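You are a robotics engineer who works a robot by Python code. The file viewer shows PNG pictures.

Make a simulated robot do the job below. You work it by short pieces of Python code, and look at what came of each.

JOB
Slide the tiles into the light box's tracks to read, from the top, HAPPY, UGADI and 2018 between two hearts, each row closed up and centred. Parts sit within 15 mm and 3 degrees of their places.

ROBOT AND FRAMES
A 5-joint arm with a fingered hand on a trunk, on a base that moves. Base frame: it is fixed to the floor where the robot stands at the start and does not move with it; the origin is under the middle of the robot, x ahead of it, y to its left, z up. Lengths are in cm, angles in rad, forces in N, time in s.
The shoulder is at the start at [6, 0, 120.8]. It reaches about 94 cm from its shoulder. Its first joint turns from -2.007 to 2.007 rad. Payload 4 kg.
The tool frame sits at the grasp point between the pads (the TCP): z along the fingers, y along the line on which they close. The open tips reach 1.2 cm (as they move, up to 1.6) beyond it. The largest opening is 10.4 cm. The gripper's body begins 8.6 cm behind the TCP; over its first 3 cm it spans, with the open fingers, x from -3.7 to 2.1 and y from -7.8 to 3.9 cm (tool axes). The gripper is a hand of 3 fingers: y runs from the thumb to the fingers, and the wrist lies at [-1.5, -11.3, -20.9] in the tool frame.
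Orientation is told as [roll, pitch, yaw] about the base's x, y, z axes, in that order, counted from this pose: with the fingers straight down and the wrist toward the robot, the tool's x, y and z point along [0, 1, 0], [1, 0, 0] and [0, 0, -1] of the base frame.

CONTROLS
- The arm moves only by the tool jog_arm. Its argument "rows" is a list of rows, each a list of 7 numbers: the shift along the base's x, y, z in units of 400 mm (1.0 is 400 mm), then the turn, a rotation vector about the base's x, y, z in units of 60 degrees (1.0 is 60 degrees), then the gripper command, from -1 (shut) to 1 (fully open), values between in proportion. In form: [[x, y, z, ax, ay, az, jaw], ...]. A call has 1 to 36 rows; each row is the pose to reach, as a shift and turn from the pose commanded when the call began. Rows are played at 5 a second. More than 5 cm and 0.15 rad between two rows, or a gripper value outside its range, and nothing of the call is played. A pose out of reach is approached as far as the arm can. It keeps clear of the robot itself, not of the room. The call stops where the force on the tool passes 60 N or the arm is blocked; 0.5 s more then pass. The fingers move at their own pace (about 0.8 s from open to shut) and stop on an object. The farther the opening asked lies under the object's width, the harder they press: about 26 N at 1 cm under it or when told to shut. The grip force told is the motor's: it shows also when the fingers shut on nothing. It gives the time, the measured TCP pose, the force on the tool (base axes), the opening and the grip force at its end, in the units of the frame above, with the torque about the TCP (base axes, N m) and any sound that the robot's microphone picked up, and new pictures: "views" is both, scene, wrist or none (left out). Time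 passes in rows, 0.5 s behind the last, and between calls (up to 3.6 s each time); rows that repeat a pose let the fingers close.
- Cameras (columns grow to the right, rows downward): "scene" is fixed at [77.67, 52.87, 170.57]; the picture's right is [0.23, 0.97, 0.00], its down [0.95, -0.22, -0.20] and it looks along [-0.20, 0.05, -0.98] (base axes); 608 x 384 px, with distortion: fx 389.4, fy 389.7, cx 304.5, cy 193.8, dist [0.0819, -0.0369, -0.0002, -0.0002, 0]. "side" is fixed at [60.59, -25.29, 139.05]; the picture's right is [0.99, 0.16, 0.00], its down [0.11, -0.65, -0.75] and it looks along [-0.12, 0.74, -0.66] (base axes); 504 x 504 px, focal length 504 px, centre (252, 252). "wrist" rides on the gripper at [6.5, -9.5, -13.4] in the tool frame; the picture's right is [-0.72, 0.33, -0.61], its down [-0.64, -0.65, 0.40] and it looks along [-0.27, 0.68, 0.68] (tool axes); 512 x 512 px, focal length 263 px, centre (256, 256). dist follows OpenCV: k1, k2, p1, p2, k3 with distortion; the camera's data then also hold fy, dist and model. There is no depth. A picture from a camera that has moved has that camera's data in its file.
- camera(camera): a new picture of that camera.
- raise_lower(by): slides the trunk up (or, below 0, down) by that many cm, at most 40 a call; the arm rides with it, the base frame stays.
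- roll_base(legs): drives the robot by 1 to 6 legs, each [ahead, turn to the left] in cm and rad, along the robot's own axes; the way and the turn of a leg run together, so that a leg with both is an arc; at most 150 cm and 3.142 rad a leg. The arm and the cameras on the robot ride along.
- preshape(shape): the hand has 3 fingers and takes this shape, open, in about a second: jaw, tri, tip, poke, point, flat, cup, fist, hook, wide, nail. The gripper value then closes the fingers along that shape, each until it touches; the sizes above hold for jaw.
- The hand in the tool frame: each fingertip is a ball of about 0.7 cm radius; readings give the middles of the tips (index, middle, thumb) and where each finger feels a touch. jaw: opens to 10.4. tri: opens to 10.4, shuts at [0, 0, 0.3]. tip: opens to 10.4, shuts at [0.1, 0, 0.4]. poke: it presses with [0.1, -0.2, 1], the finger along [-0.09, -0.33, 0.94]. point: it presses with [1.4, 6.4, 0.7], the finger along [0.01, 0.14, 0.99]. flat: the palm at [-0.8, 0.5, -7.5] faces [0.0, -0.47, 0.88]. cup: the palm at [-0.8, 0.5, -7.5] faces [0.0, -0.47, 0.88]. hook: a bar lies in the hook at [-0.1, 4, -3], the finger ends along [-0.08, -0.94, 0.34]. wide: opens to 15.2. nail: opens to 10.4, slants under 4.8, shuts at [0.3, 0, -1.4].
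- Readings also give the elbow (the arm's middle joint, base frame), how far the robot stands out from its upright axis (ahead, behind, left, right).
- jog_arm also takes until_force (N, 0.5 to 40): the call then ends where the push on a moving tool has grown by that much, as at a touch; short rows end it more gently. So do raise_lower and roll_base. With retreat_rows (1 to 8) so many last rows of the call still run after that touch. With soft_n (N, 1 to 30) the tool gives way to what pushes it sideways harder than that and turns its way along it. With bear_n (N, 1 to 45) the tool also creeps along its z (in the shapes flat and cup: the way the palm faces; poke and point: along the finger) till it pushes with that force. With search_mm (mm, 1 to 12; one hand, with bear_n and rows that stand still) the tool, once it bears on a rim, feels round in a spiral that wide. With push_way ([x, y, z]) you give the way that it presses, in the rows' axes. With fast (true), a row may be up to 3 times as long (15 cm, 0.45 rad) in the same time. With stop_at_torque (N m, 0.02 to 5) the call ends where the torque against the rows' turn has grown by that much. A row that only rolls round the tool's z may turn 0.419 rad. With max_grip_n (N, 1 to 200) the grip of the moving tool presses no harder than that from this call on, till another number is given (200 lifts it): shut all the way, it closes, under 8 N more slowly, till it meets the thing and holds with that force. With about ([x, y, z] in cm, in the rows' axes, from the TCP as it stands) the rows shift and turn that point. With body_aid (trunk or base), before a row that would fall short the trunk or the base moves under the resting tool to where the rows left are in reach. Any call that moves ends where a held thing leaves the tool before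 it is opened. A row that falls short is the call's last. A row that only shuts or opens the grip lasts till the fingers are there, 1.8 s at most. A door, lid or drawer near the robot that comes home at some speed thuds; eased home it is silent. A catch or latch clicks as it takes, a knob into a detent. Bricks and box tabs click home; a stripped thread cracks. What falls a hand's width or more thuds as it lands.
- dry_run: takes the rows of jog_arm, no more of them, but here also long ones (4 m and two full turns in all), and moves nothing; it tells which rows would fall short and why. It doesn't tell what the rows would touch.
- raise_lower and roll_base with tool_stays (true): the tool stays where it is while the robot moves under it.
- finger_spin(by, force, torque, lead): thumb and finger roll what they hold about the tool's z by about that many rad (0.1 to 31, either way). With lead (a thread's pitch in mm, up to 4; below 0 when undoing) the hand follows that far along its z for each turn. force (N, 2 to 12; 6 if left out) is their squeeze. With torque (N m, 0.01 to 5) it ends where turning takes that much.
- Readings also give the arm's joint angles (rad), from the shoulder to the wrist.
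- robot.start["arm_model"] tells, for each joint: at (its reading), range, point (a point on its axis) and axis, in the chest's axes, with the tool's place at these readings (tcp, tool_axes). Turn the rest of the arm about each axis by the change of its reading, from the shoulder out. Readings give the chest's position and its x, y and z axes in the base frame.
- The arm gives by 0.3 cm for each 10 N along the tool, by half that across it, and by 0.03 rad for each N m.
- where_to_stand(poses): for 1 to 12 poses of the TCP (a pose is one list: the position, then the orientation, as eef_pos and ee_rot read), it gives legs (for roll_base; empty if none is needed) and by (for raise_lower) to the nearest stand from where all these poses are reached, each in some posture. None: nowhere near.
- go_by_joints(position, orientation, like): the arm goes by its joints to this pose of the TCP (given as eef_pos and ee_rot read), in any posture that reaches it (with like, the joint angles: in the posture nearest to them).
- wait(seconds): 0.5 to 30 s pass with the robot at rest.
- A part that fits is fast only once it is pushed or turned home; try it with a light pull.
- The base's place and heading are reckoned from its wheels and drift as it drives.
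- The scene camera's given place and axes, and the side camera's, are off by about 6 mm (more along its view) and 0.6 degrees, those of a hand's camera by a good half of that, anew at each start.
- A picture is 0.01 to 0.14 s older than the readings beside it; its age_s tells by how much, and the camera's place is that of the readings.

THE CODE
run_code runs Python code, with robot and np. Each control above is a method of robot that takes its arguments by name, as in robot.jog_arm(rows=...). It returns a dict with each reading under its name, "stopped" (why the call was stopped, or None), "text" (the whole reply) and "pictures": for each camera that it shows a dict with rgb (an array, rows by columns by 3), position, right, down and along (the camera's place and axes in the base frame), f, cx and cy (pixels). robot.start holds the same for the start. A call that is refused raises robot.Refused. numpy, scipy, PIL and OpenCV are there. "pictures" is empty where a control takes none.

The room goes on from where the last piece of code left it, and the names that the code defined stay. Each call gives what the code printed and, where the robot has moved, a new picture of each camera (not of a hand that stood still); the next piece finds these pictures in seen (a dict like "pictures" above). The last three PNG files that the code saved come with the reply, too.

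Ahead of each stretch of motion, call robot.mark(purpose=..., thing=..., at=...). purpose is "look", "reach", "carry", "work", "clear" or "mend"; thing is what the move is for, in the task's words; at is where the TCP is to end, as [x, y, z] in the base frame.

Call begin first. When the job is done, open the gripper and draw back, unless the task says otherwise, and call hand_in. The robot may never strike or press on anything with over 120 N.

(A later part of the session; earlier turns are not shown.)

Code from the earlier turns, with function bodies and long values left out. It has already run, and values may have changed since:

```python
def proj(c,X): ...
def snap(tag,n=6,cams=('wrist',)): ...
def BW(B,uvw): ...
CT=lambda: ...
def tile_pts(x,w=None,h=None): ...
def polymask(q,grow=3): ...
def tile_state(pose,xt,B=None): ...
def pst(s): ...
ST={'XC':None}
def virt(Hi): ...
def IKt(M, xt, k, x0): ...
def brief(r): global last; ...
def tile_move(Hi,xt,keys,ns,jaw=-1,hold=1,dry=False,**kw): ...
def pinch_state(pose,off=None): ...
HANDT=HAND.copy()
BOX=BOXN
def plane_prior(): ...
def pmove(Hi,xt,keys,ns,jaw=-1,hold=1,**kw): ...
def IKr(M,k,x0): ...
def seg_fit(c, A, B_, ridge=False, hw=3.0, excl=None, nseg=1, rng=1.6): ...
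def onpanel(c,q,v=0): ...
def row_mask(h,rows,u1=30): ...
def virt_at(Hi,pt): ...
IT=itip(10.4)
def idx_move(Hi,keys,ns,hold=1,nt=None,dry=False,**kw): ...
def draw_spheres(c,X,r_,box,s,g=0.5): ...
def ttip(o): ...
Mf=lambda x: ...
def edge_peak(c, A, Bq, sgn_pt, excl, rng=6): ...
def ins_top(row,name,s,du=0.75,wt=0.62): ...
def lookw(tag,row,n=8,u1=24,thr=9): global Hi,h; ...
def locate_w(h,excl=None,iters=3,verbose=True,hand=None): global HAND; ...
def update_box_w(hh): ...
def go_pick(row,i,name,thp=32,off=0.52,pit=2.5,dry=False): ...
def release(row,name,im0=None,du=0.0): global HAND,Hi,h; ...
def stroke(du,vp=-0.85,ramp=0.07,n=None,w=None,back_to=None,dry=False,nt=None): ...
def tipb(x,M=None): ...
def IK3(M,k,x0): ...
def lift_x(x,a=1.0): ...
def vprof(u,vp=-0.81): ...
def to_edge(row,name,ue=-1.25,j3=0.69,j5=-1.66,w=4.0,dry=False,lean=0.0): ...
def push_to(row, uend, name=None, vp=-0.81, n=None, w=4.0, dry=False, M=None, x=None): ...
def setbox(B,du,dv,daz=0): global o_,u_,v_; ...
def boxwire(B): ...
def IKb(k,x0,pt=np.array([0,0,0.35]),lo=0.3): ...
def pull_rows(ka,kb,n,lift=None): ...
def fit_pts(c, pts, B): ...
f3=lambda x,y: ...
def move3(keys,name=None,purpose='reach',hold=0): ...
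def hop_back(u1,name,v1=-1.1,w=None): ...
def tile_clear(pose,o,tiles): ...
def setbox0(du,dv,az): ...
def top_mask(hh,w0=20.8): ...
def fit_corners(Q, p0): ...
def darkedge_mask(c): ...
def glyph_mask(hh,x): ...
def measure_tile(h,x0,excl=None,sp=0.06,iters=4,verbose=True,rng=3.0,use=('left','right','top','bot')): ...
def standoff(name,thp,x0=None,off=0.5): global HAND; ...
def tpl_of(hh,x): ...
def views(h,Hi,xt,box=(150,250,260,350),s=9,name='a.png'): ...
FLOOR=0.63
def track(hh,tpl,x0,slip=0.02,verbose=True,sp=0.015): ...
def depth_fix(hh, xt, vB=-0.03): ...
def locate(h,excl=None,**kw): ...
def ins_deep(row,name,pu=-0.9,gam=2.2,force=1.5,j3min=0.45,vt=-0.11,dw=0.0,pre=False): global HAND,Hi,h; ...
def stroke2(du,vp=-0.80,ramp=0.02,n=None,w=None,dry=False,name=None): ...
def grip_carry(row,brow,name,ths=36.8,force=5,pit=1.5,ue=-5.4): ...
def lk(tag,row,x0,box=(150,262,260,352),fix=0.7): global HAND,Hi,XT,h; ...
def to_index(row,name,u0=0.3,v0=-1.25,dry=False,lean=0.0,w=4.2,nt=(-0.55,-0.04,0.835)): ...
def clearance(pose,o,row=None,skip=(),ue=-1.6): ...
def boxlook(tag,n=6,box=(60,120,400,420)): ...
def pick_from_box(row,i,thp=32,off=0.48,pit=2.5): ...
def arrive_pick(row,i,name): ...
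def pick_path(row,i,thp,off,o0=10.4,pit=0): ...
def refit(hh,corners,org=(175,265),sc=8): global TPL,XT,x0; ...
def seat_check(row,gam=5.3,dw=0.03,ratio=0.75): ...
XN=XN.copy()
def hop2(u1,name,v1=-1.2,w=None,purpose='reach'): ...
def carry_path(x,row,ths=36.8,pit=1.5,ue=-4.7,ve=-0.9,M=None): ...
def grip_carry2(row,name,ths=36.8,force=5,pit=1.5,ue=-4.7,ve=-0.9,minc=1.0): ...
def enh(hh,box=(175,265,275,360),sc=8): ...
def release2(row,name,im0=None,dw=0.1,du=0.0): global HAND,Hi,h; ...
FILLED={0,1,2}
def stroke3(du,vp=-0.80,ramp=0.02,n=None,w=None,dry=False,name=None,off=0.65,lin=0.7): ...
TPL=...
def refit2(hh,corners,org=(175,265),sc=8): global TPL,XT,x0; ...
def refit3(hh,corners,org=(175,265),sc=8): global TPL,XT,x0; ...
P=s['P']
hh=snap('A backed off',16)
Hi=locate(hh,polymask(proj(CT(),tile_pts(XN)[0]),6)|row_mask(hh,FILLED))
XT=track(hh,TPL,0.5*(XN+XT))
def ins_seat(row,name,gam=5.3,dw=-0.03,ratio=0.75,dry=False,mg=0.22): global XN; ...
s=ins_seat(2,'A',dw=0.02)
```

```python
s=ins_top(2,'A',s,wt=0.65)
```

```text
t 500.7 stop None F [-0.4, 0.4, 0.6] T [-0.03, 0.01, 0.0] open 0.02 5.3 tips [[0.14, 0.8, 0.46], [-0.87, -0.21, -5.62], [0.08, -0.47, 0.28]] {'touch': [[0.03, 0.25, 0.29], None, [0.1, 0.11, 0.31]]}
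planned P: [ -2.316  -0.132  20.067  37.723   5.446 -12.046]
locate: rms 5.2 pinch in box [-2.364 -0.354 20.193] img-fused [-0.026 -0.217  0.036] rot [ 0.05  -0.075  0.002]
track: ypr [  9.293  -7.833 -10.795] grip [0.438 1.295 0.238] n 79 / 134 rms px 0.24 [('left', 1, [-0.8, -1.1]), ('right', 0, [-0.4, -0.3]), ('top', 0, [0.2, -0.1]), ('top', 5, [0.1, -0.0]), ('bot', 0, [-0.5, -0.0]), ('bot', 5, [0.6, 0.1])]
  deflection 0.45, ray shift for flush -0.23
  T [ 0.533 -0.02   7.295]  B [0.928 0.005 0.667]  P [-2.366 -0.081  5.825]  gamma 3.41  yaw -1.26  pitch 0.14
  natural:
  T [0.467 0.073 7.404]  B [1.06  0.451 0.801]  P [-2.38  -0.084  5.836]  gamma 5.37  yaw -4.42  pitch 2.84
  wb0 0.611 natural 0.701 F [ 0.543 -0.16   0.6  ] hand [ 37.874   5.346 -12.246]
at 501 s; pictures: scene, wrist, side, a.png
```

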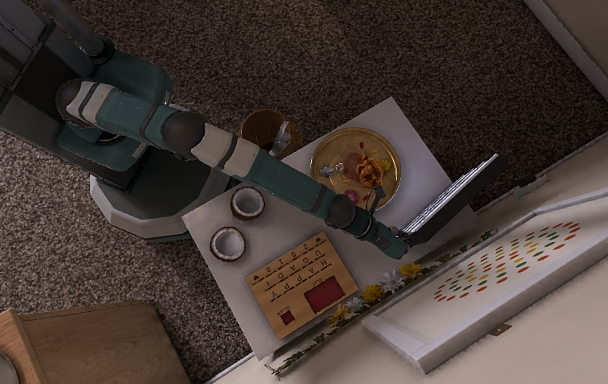

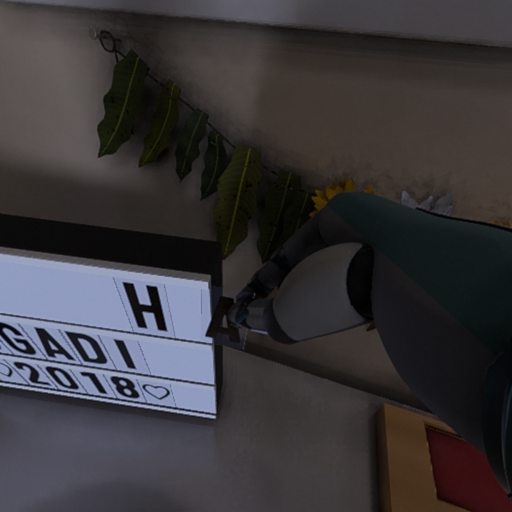

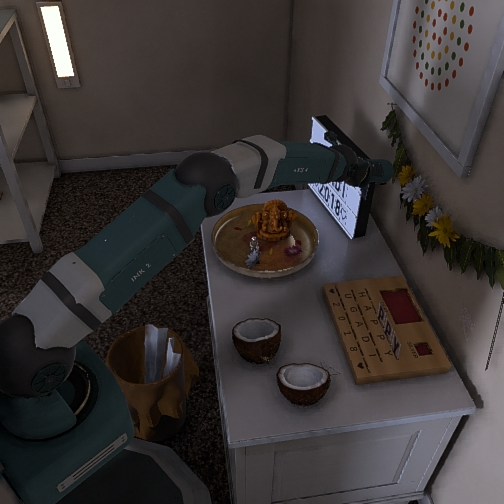

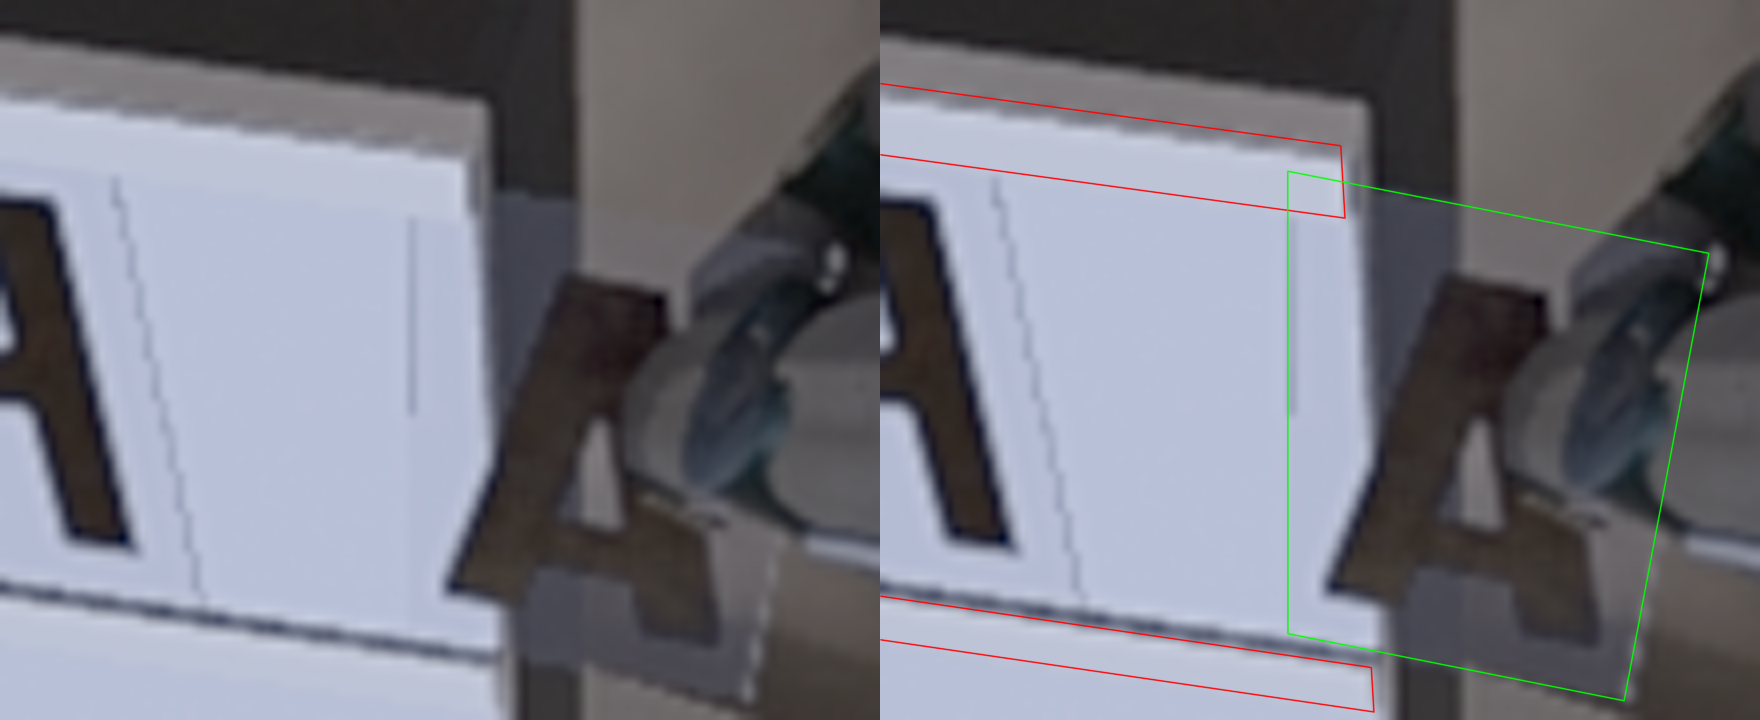

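```python
XN=XN.copy(); XN[2]=0.5*(XN[2]+XT[2])
im0=ins_deep(2,'A',pu=-0.84,gam=1.0,vt=-0.15,dw=-0.03)
```

```text
pitch 5.346193361483153 -> 5.346193361483153 raise -0.015031917548839147
t 502.4 stop None F [0.4, 0.6, 0.2] T [-0.01, 0.0, 0.02] open 0.02 1.7 tips [[0.14, 0.8, 0.46], [-0.96, -0.42, -5.14], [0.08, -0.47, 0.28]] {'touch': [[0.11, 0.2, 0.44], None, [0.07, 0.14, 0.44]]}
planned P: [-0.84  -0.15  20.3   34.297  5.346 -8.804]
locate: rms 6.0 pinch in box [-0.846 -0.348 20.22 ] img-fused [ 0.031 -0.188  0.036] rot [ 0.043 -0.063 -0.044]
P [-0.865  0.001  5.737 34.256  5.536 -8.77 ] index [-0.892  0.535 20.098] F [0.335 0.639 0.2  ]
at 502 s; pictures: scene, wrist, side, b.png
```

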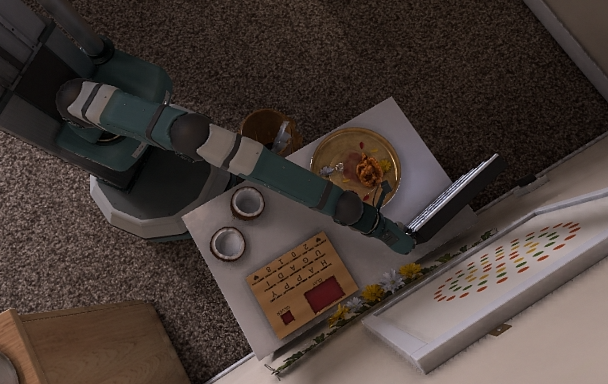

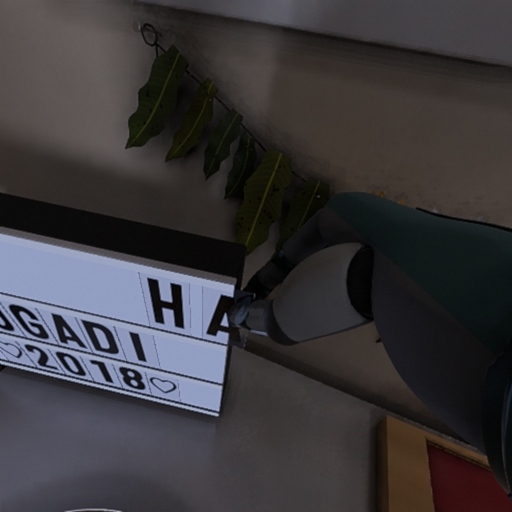

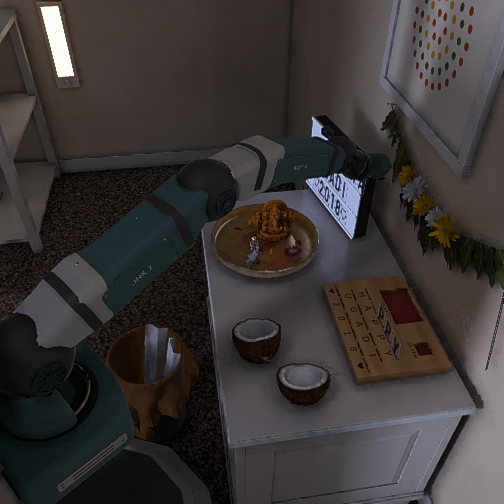

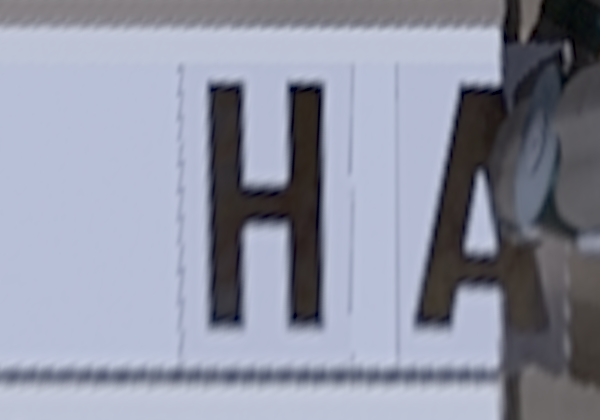

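```python
release(2,'tile A',im0,du=0.0)
```

```text
t 503.5 stop None F [0.0, -0.6, -0.5] T [0.01, 0.01, 0.01] open 0.5 0.1 tips [[0.05, 1.11, 0.5], [-0.88, -0.42, -4.85], [-0.03, -1.19, 0.3]] {'mean force': [0.18, -0.19, 0.32]}
locate: rms 5.3 pinch in box [-0.825 -0.371 20.239] img-fused [ 0.042 -0.228  0.027] rot [ 0.048 -0.071 -0.098]
[-0.808 -0.255 20.053 34.274  5.573 -8.825]
at 504 s; pictures: scene, wrist, side, b.png
```

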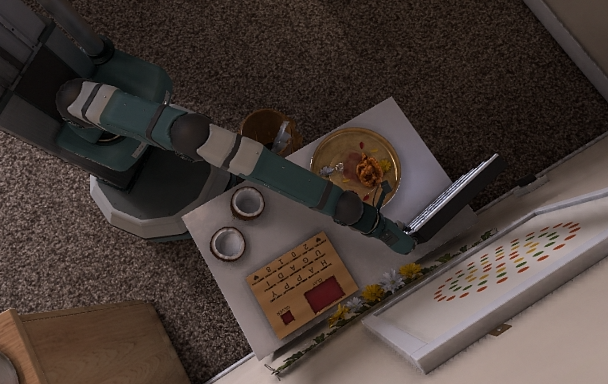

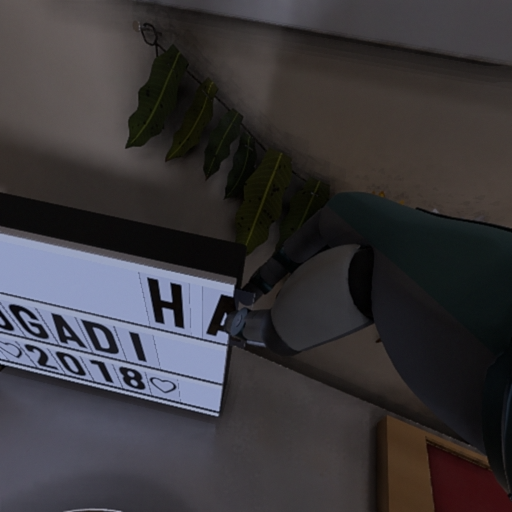

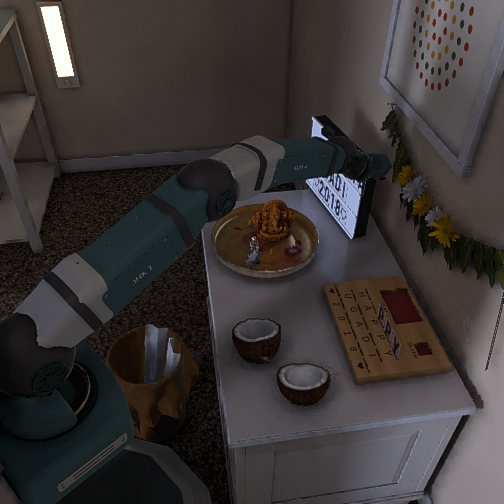

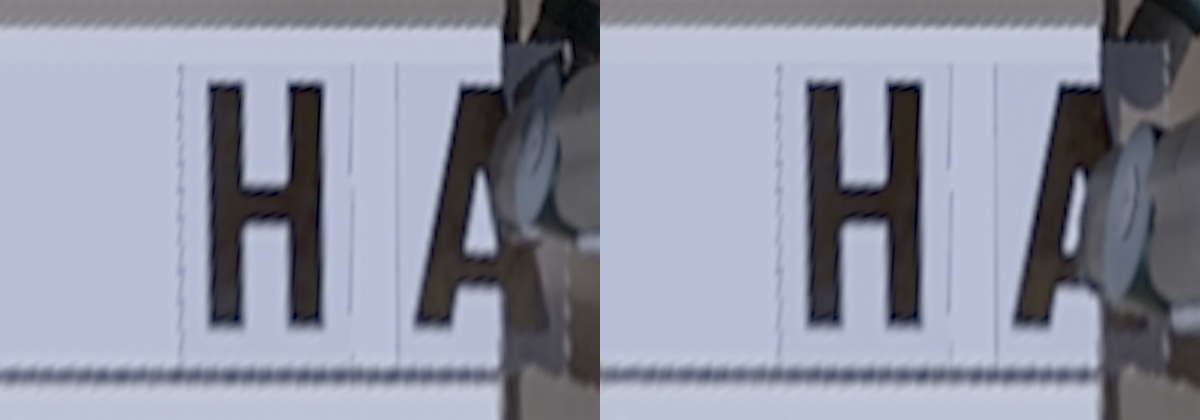

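```python
to_index(2,'tile A',u0=0.35,v0=-1.25,lean=0,w=3.6); h,Hi=lookw('A index',2); Hi=update_box_w(h); print(tipb(ST['XC'],virt_at(Hi,IT)), last['fingertips'])
```

```text
21 rows [0.18, 0.65, 0.88, 0.96, 0.93, 0.93, 1.02, 1.19, 1.33, 1.34, 1.26, 1.17, 1.1, 1.09, 1.1, 1.06, 0.88, 0.63, 0.43, 0.34, 0.31] other (2.5, 'flower', 'mPIP') end [-0.052  1.05   0.852  0.421 -1.669]
t 508.1 stop None F [-0.7, -0.7, 0.3] T [0.04, 0.02, 0.0] open 9.3 0.1 tips [[0.04, 5.82, 0.19], [-0.85, -0.34, -4.67], [-0.1, -5.91, 0.11]] {}
locate_w: tip [ 0.478 -1.375 18.067] (edges only -1.37 ) img-fused [ 0.024 -0.106 -0.044] dz -0.12 rot [ 0.163 -0.247 -0.35 ] rms 5.5 n 17
edges [(2.03, 18.5), (2.95, 22.9)] F [-0.279 -0.95   0.3  ] touch None
box now: shift [-0.065  1.606] az 28.42
[ 0.478 -1.375 18.067] [[0.04, 5.82, 0.19], [-0.85, -0.34, -4.67], [-0.1, -5.91, 0.11]]
at 509 s; pictures: scene, wrist, side, b.png
```

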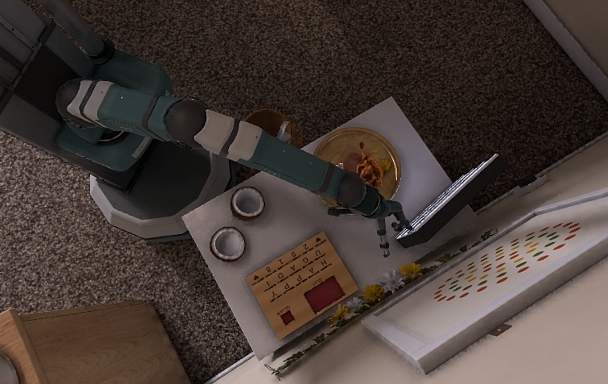

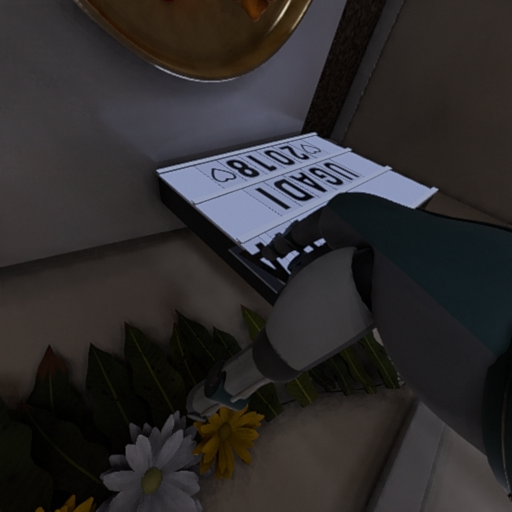

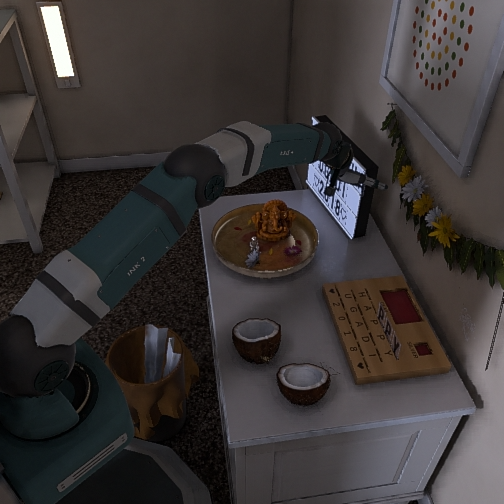

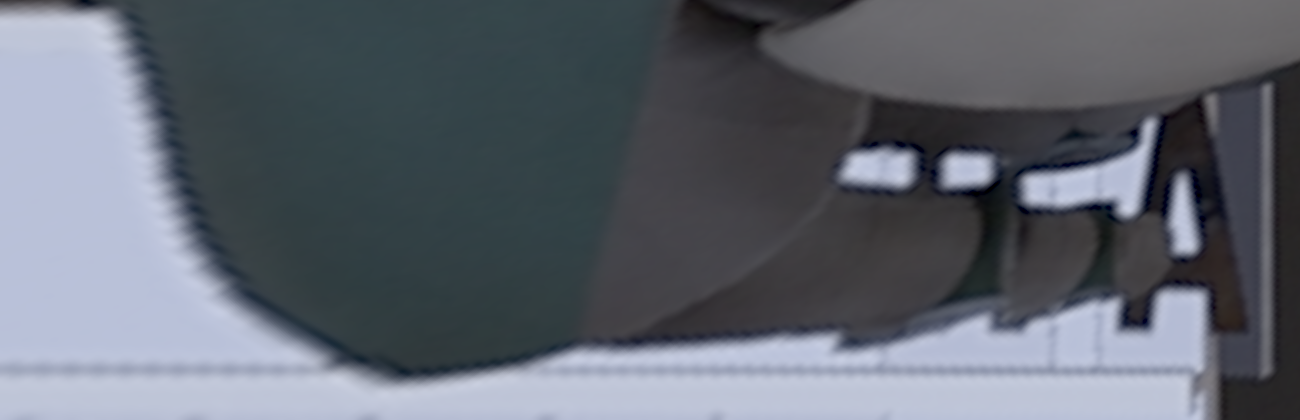

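```python
stroke3(4.35,vp=-0.79,ramp=0.08,n=7,name='tile A',lin=0.6); h,Hi=lookw('A pushed',2); Hi=update_box_w(h)
```

```text
real tip [ 0.456 -1.43  18.093] shift 0.05
12 rows, end [-0.096  1.086  0.852  0.273 -1.669] (0.71, 'lips', 'mPIP')
t 512.0 stop None F [-0.4, -1.3, -0.6] T [0.0, -0.02, 0.02] open 9.88 0.0 tips [[0.04, 5.82, 0.19], [-0.85, -0.34, -4.67], [-0.1, -5.91, 0.11]] {}
locate_w: tip [ 4.861 -1.439 17.931] (edges only -1.42 ) img-fused [ 0.002 -0.06  -0.056] dz -0.18 rot [ 0.27  -0.336 -0.711] rms 5.3 n 18
edges [(2.87, 17.7), (6.31, 37.2), (9.73, 22.8), (11.81, 11.1)] F [-0.953 -0.971 -0.6  ] touch None
box now: shift [0.027 1.714] az 28.58
at 512 s; pictures: scene, wrist, side, b.png
```

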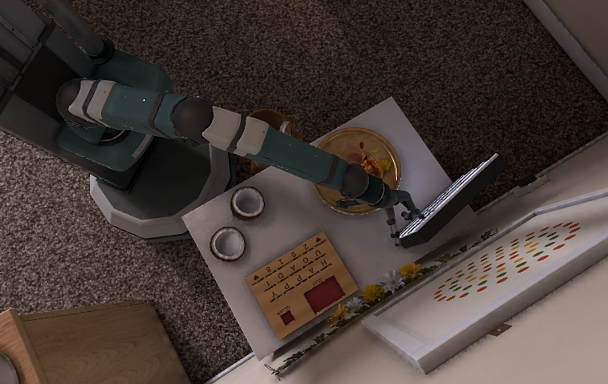

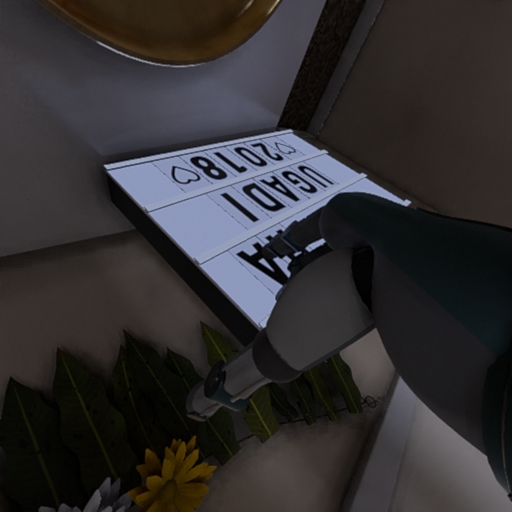

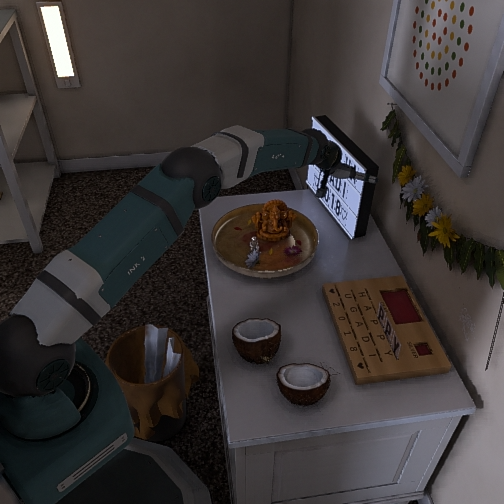

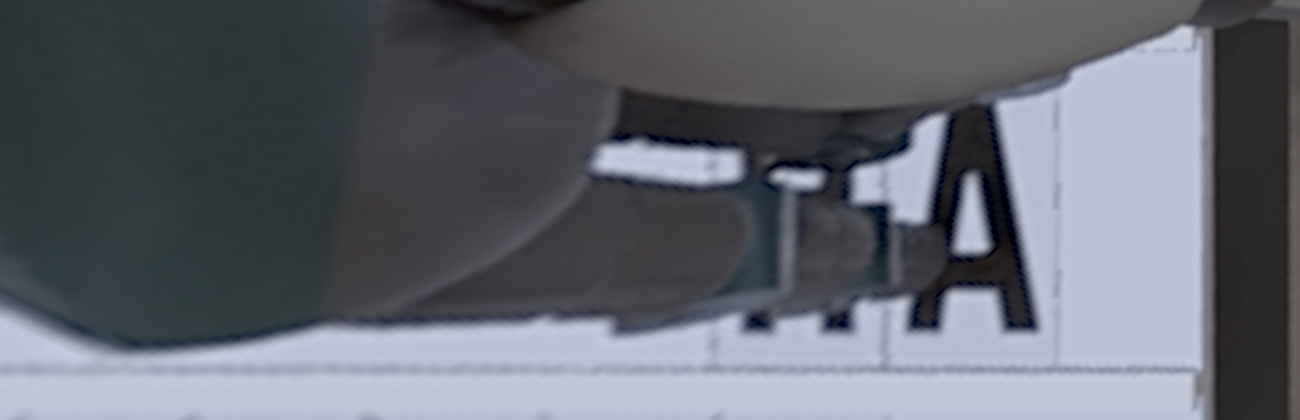

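```python
hp=go_pick(2,2,'tile P',thp=32,off=0.5,pit=2.5)
```

```text
26 rows; least clearance [(1.85, 'panel', 'itip'), (2.32, 'panel', 'itip'), (2.54, 'panel', 'itip')] first [-0.325 -0.517  0.073]
t 517.6 stop None F [0.2, -0.2, -0.5] T [0.02, 0.0, 0.02] open 1.8 0.1 tips [[0.02, 1.47, 0.44], [-0.84, -0.35, -4.77], [-0.02, -1.65, 0.29]] {}
  measured-planned [ 0.064 -0.095 -0.106 -0.39  -0.051  0.231]
  pinch [ 90.139  24.869  57.3    31.972   2.518 -18.344]
at 518 s; pictures: scene, wrist, side, a.png
```

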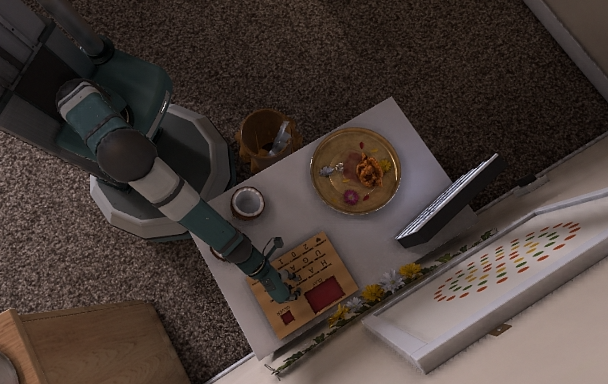

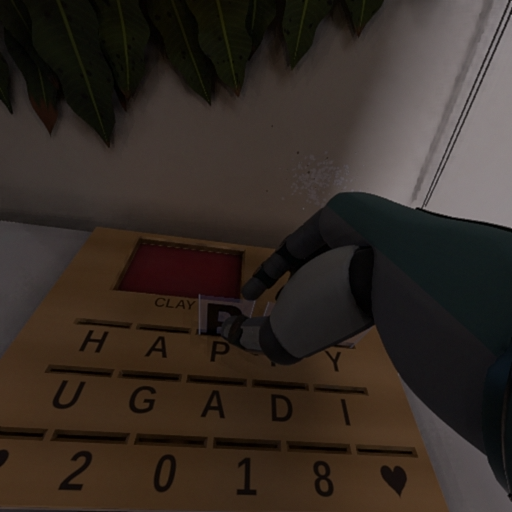

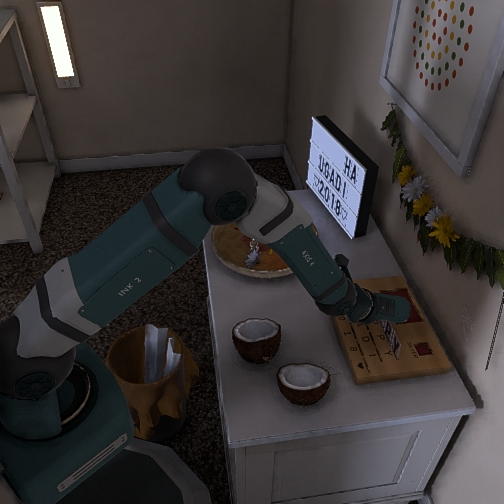

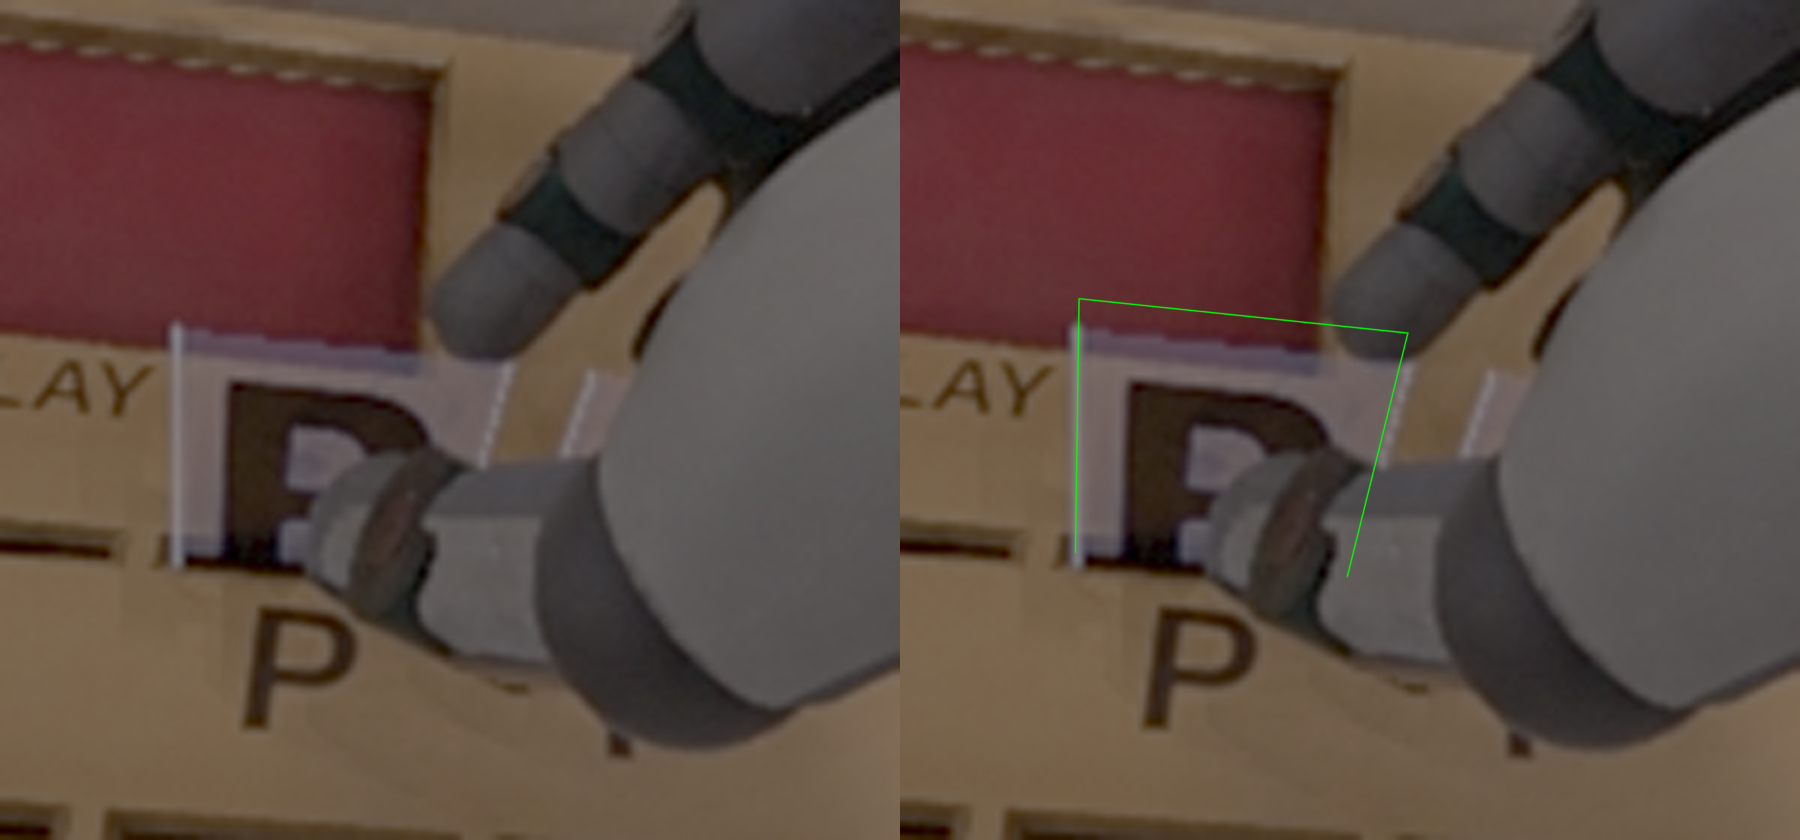

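```python
if grip_carry2(2,'tile P',ue=-4.8,ve=-1.1):
    hs,Hi,XT,TPL=standoff('P',32,off=0.48,x0=np.array([.2,-.06,np.radians(22.6-32),0.5,1.27,plane_prior()])); enh(hs)
```

```text
19 rows; clearance [(1.63, 'flower', 'mPIP'), (1.66, 'flower', 'mPIP')]
t 520.3 stop None F [0.2, 0.3, -0.1] T [0.03, -0.02, 0.03] open 0.0 4.8 tips [[0.08, 0.51, 0.41], [-0.88, -0.45, -5.31], [0.06, -0.73, 0.28]] {'mean force': [0.11, 0.03, 0.02], 'touch': [[-0.01, 0.0, 0.45], None, [0.1, -0.12, 0.44]]}
t 524.7 stop None F [0.5, 0.5, 0.0] T [-0.01, 0.01, 0.01] open 0.0 5.6 tips [[0.08, 0.51, 0.41], [-0.97, -0.26, -5.69], [0.06, -0.73, 0.28]] {'touch': [[0.1, -0.05, 0.44], None, [0.18, -0.16, 0.39]]}
locate: rms 6.5 pinch in box [-4.643 -1.364 21.106] img-fused [ 0.185 -0.109  0.035] rot [ 0.057 -0.055 -0.255]
  measured-planned [ 0.156 -0.161 -0.075 -0.293 -0.146 -0.052]
box now: shift [-0.154  1.651] az 28.84
tile: ypr [11.401 -4.448 -8.946] grip [ 0.531  1.397 -0.008] prior 0.014 chi2 1.1 sd [0.563 0.223] 0.049 edge sd {'left': 0.2, 'right': 0.29, 'top': 0.11, 'bot': 0.22}
pinch [ -4.592  -1.263  20.921  36.924   1.481 -14.86 ]
  T [-1.838 -1.131 22.559]  B [-1.273 -1.109 15.944]  BR [-4.68 -1.27 15.65]  TR [-5.24 -1.29 22.27]  P [-4.594 -1.263 20.921]  gamma 4.88  yaw -2.72  pitch -0.04
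at 525 s; pictures: scene, wrist, side, a.png, c.png
```

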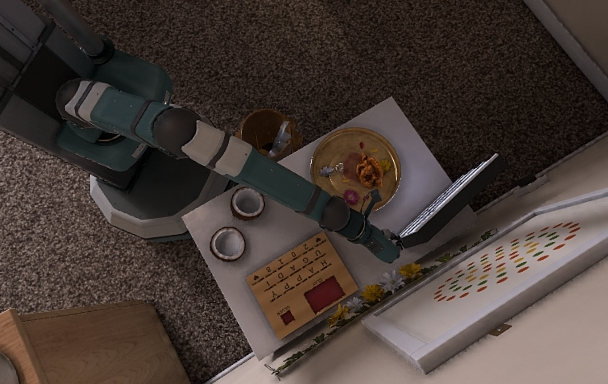

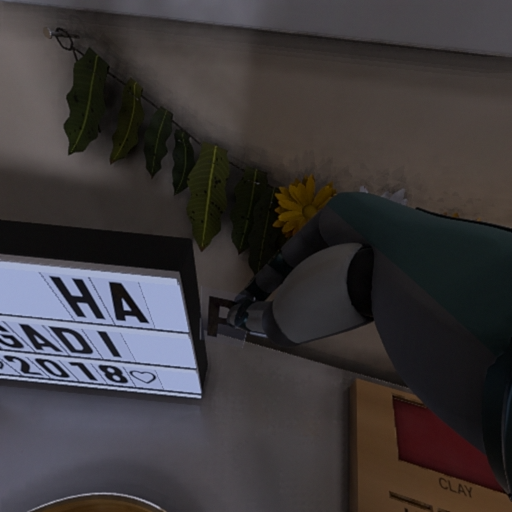

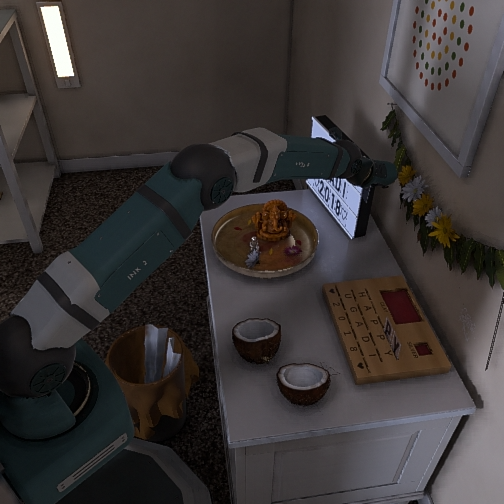

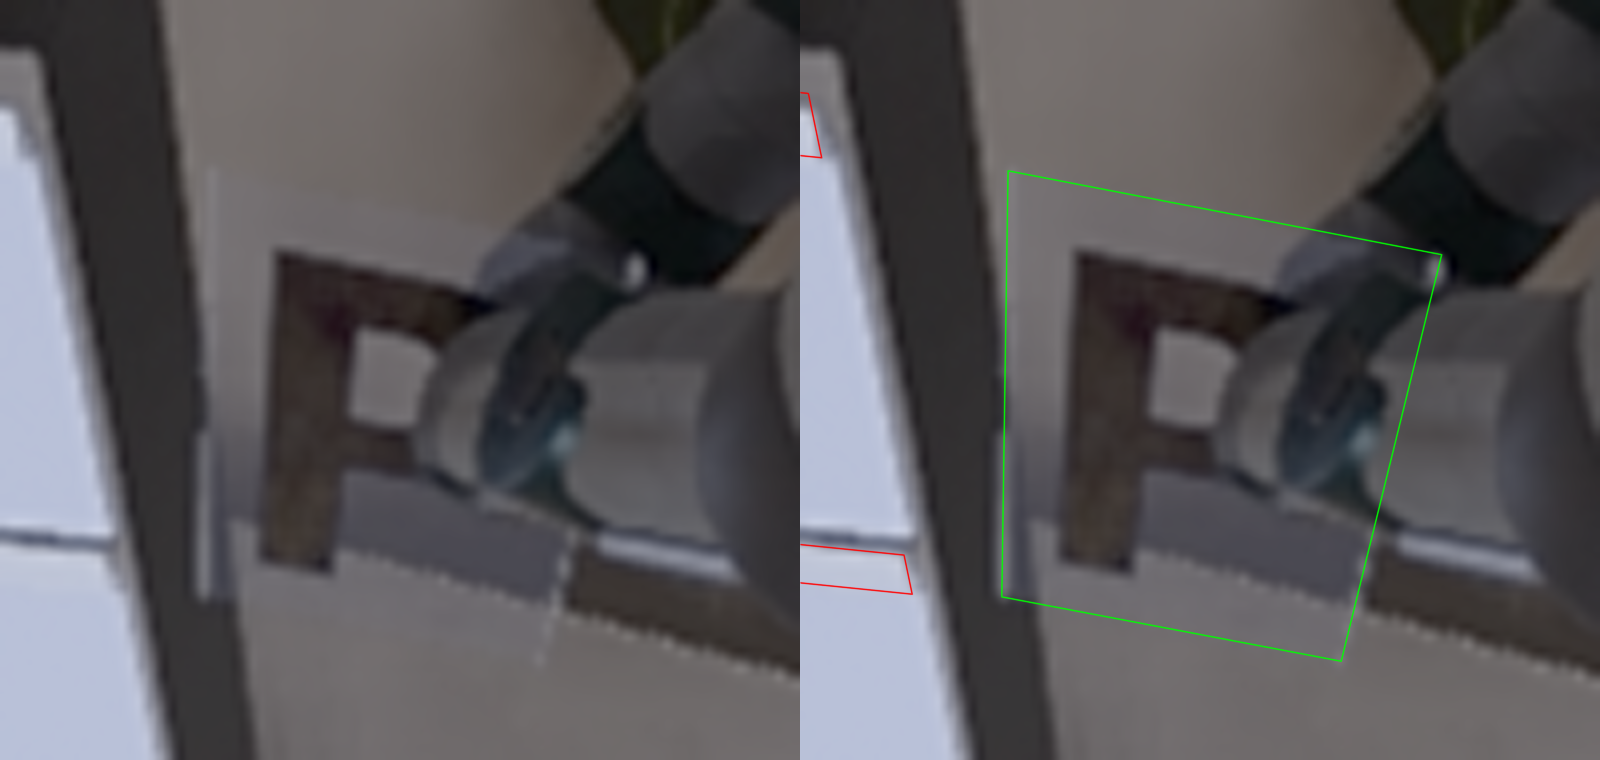

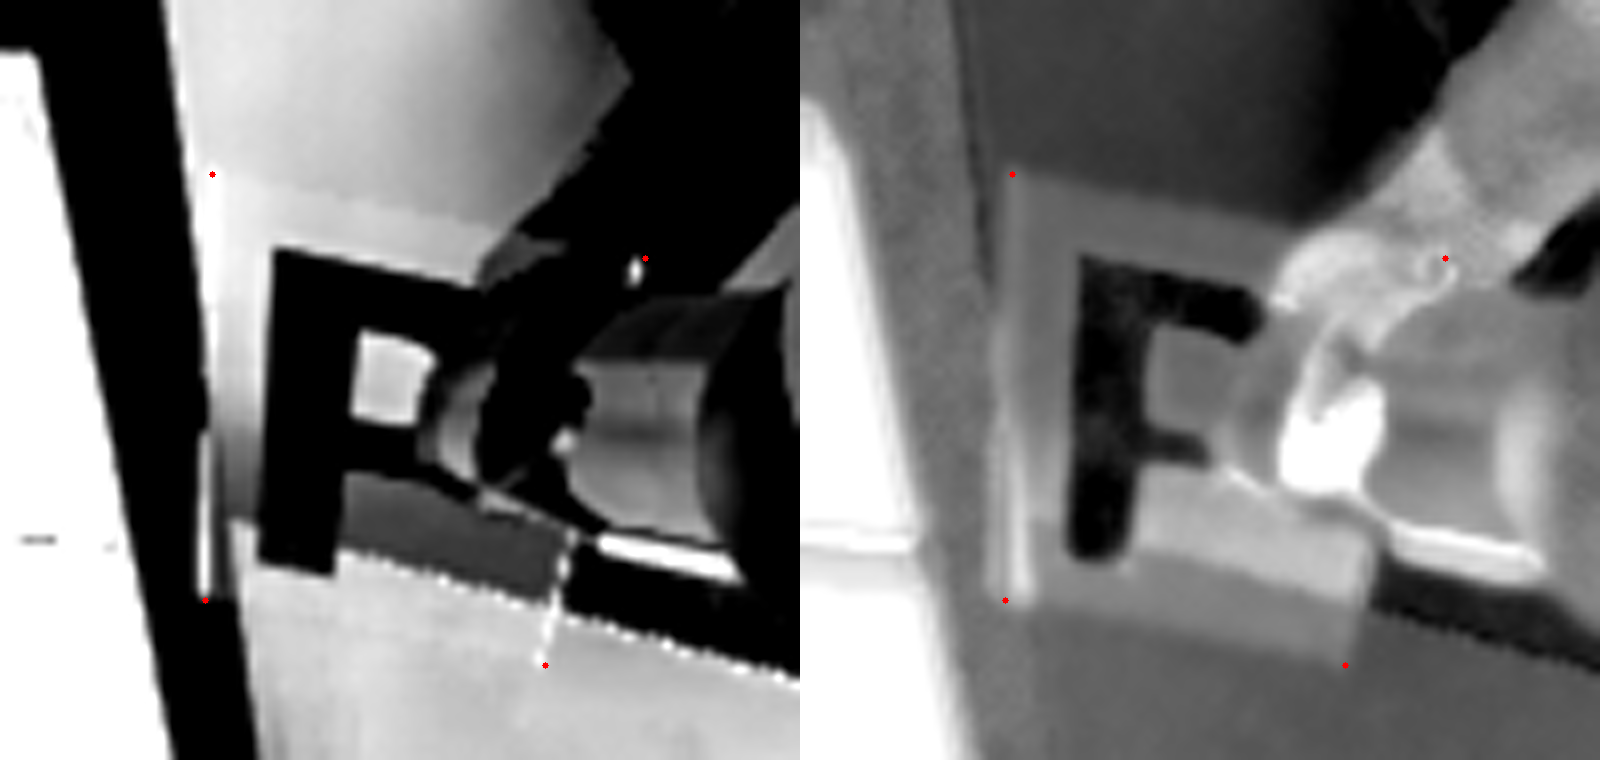

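```python
s=ins_seat(2,'P',dw=0.02)
```

```text
natural yaw -1.8 pitch 1.3, press to B.v 0.14 hand [ 37.588   2.57  -14.054] j3 0.8883426039433236 (1.93, 'flower', 'mPIP')
t 527.0 stop None F [0.3, -0.5, 0.6] T [-0.02, -0.01, -0.02] open 0.0 5.6 tips [[0.08, 0.51, 0.41], [-0.97, -0.26, -5.69], [0.06, -0.73, 0.28]] {'touch': [[0.1, 0.0, 0.38], None, [0.19, -0.13, 0.38]]}
planned:
  T [-0.279 -0.017 21.61 ]  B [ 0.33   0.137 15.   ]  BR [-3.07  0.03 14.68]  TR [-3.68 -0.13 21.29]  P [-3.025 -0.077 19.952]  gamma 5.3  yaw -1.83  pitch 1.16
locate: rms 5.8 pinch in box [-3.057 -0.21  20.126] img-fused [-0.059 -0.218  0.032] rot [ 0.05  -0.073 -0.003]
track: ypr [12.763 -5.745 -8.412] grip [ 0.517  1.397 -0.011] n 83 / 119 rms px 0.23 [('left', 1, [-0.7, -0.3]), ('left', 5, [-0.6, 0.2]), ('right', 0, [-0.0, -0.0]), ('top', 0, [0.0, 0.0]), ('top', 5, [-0.3, -0.1]), ('bot', 0, [-0.2, 0.1]), ('bot', 5, [-0.1, -0.1])]
  deflection 0.18, ray shift for flush 0.09
  T [-0.248 -0.09   7.227]  B [ 0.378 -0.043  0.617]  P [-3.006 -0.08   5.563]  gamma 5.41  yaw 0.0  pitch 0.41
  natural:
  T [-0.25  -0.036  7.207]  B [0.326 0.136 0.594]  P [-3.005 -0.077  5.563]  gamma 5.02  yaw -1.54  pitch 1.34
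  wb0 0.581 natural 0.566 F [-0.583  0.022  0.6  ] hand [ 37.351   2.802 -13.812]
at 527 s; pictures: scene, wrist, side, a.png
```

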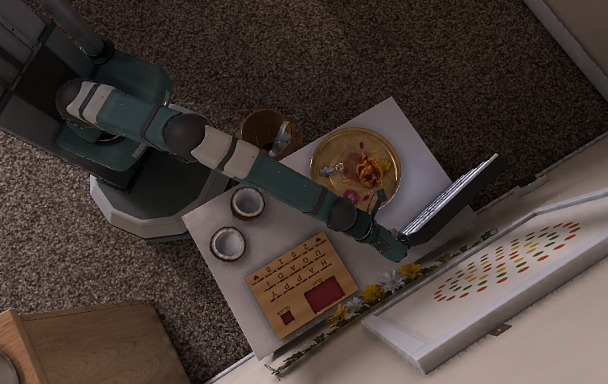

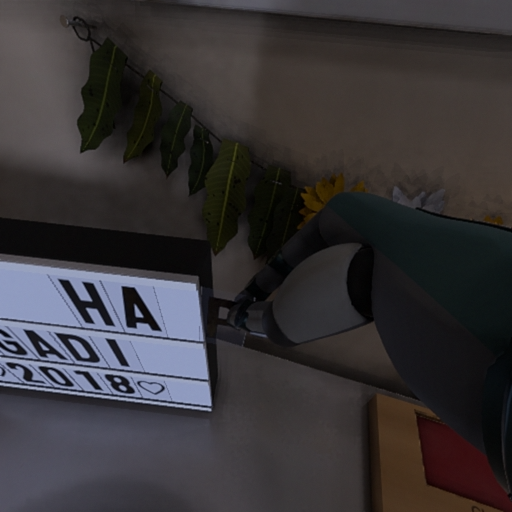

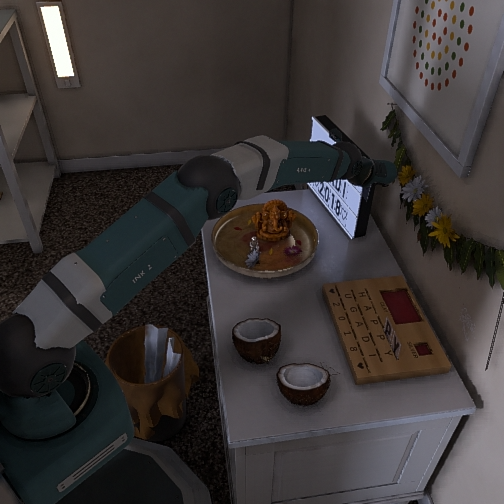

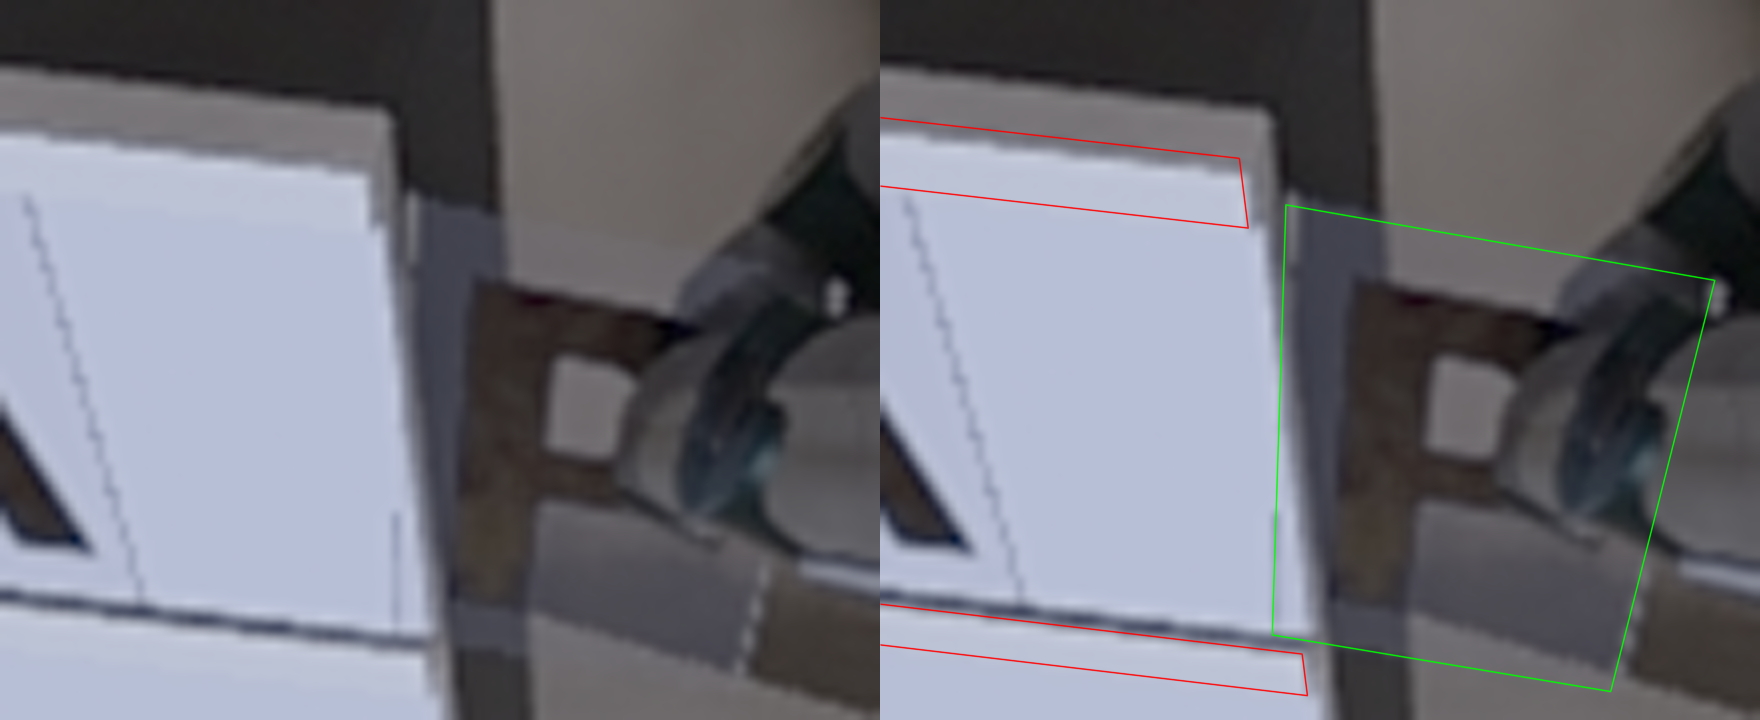

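```python
s=ins_top(2,'P',s,wt=0.6)
```

```text
t 528.4 stop None F [-0.5, -0.4, 0.5] T [-0.03, 0.03, 0.01] open 0.0 5.2 tips [[0.08, 0.51, 0.41], [-0.97, -0.26, -5.69], [0.06, -0.73, 0.28]] {'touch': [[0.12, -0.05, 0.38], None, [0.1, -0.05, 0.37]]}
planned P: [ -2.256  -0.077  19.945  37.351   2.802 -13.346]
locate: rms 6.6 pinch in box [-2.216 -0.2   20.208] img-fused [ 0.015 -0.117  0.031] rot [ 0.029 -0.059 -0.061]
track: ypr [11.804 -5.358 -9.318] grip [ 0.545  1.389 -0.011] n 70 / 119 rms px 0.15 [('left', 1, [0.4, 0.1]), ('right', 0, [0.2, 0.3]), ('top', 0, [0.1, -0.0]), ('top', 5, [0.0, 0.1]), ('bot', 0, [0.1, 0.0])]
  deflection 0.11, ray shift for flush -0.01
  T [ 0.566 -0.079  7.326]  B [ 1.11  -0.029  0.708]  P [-2.186 -0.105  5.705]  gamma 4.71  yaw -0.74  pitch 0.37
  natural:
  T [ 0.567 -0.069  7.355]  B [1.157 0.079 0.743]  P [-2.186 -0.102  5.705]  gamma 5.13  yaw -1.27  pitch 1.15
  wb0 0.617 natural 0.639 F [-0.109 -0.631  0.5  ] hand [ 37.416   2.6   -13.53 ]
at 528 s; pictures: scene, wrist, side, a.png
```

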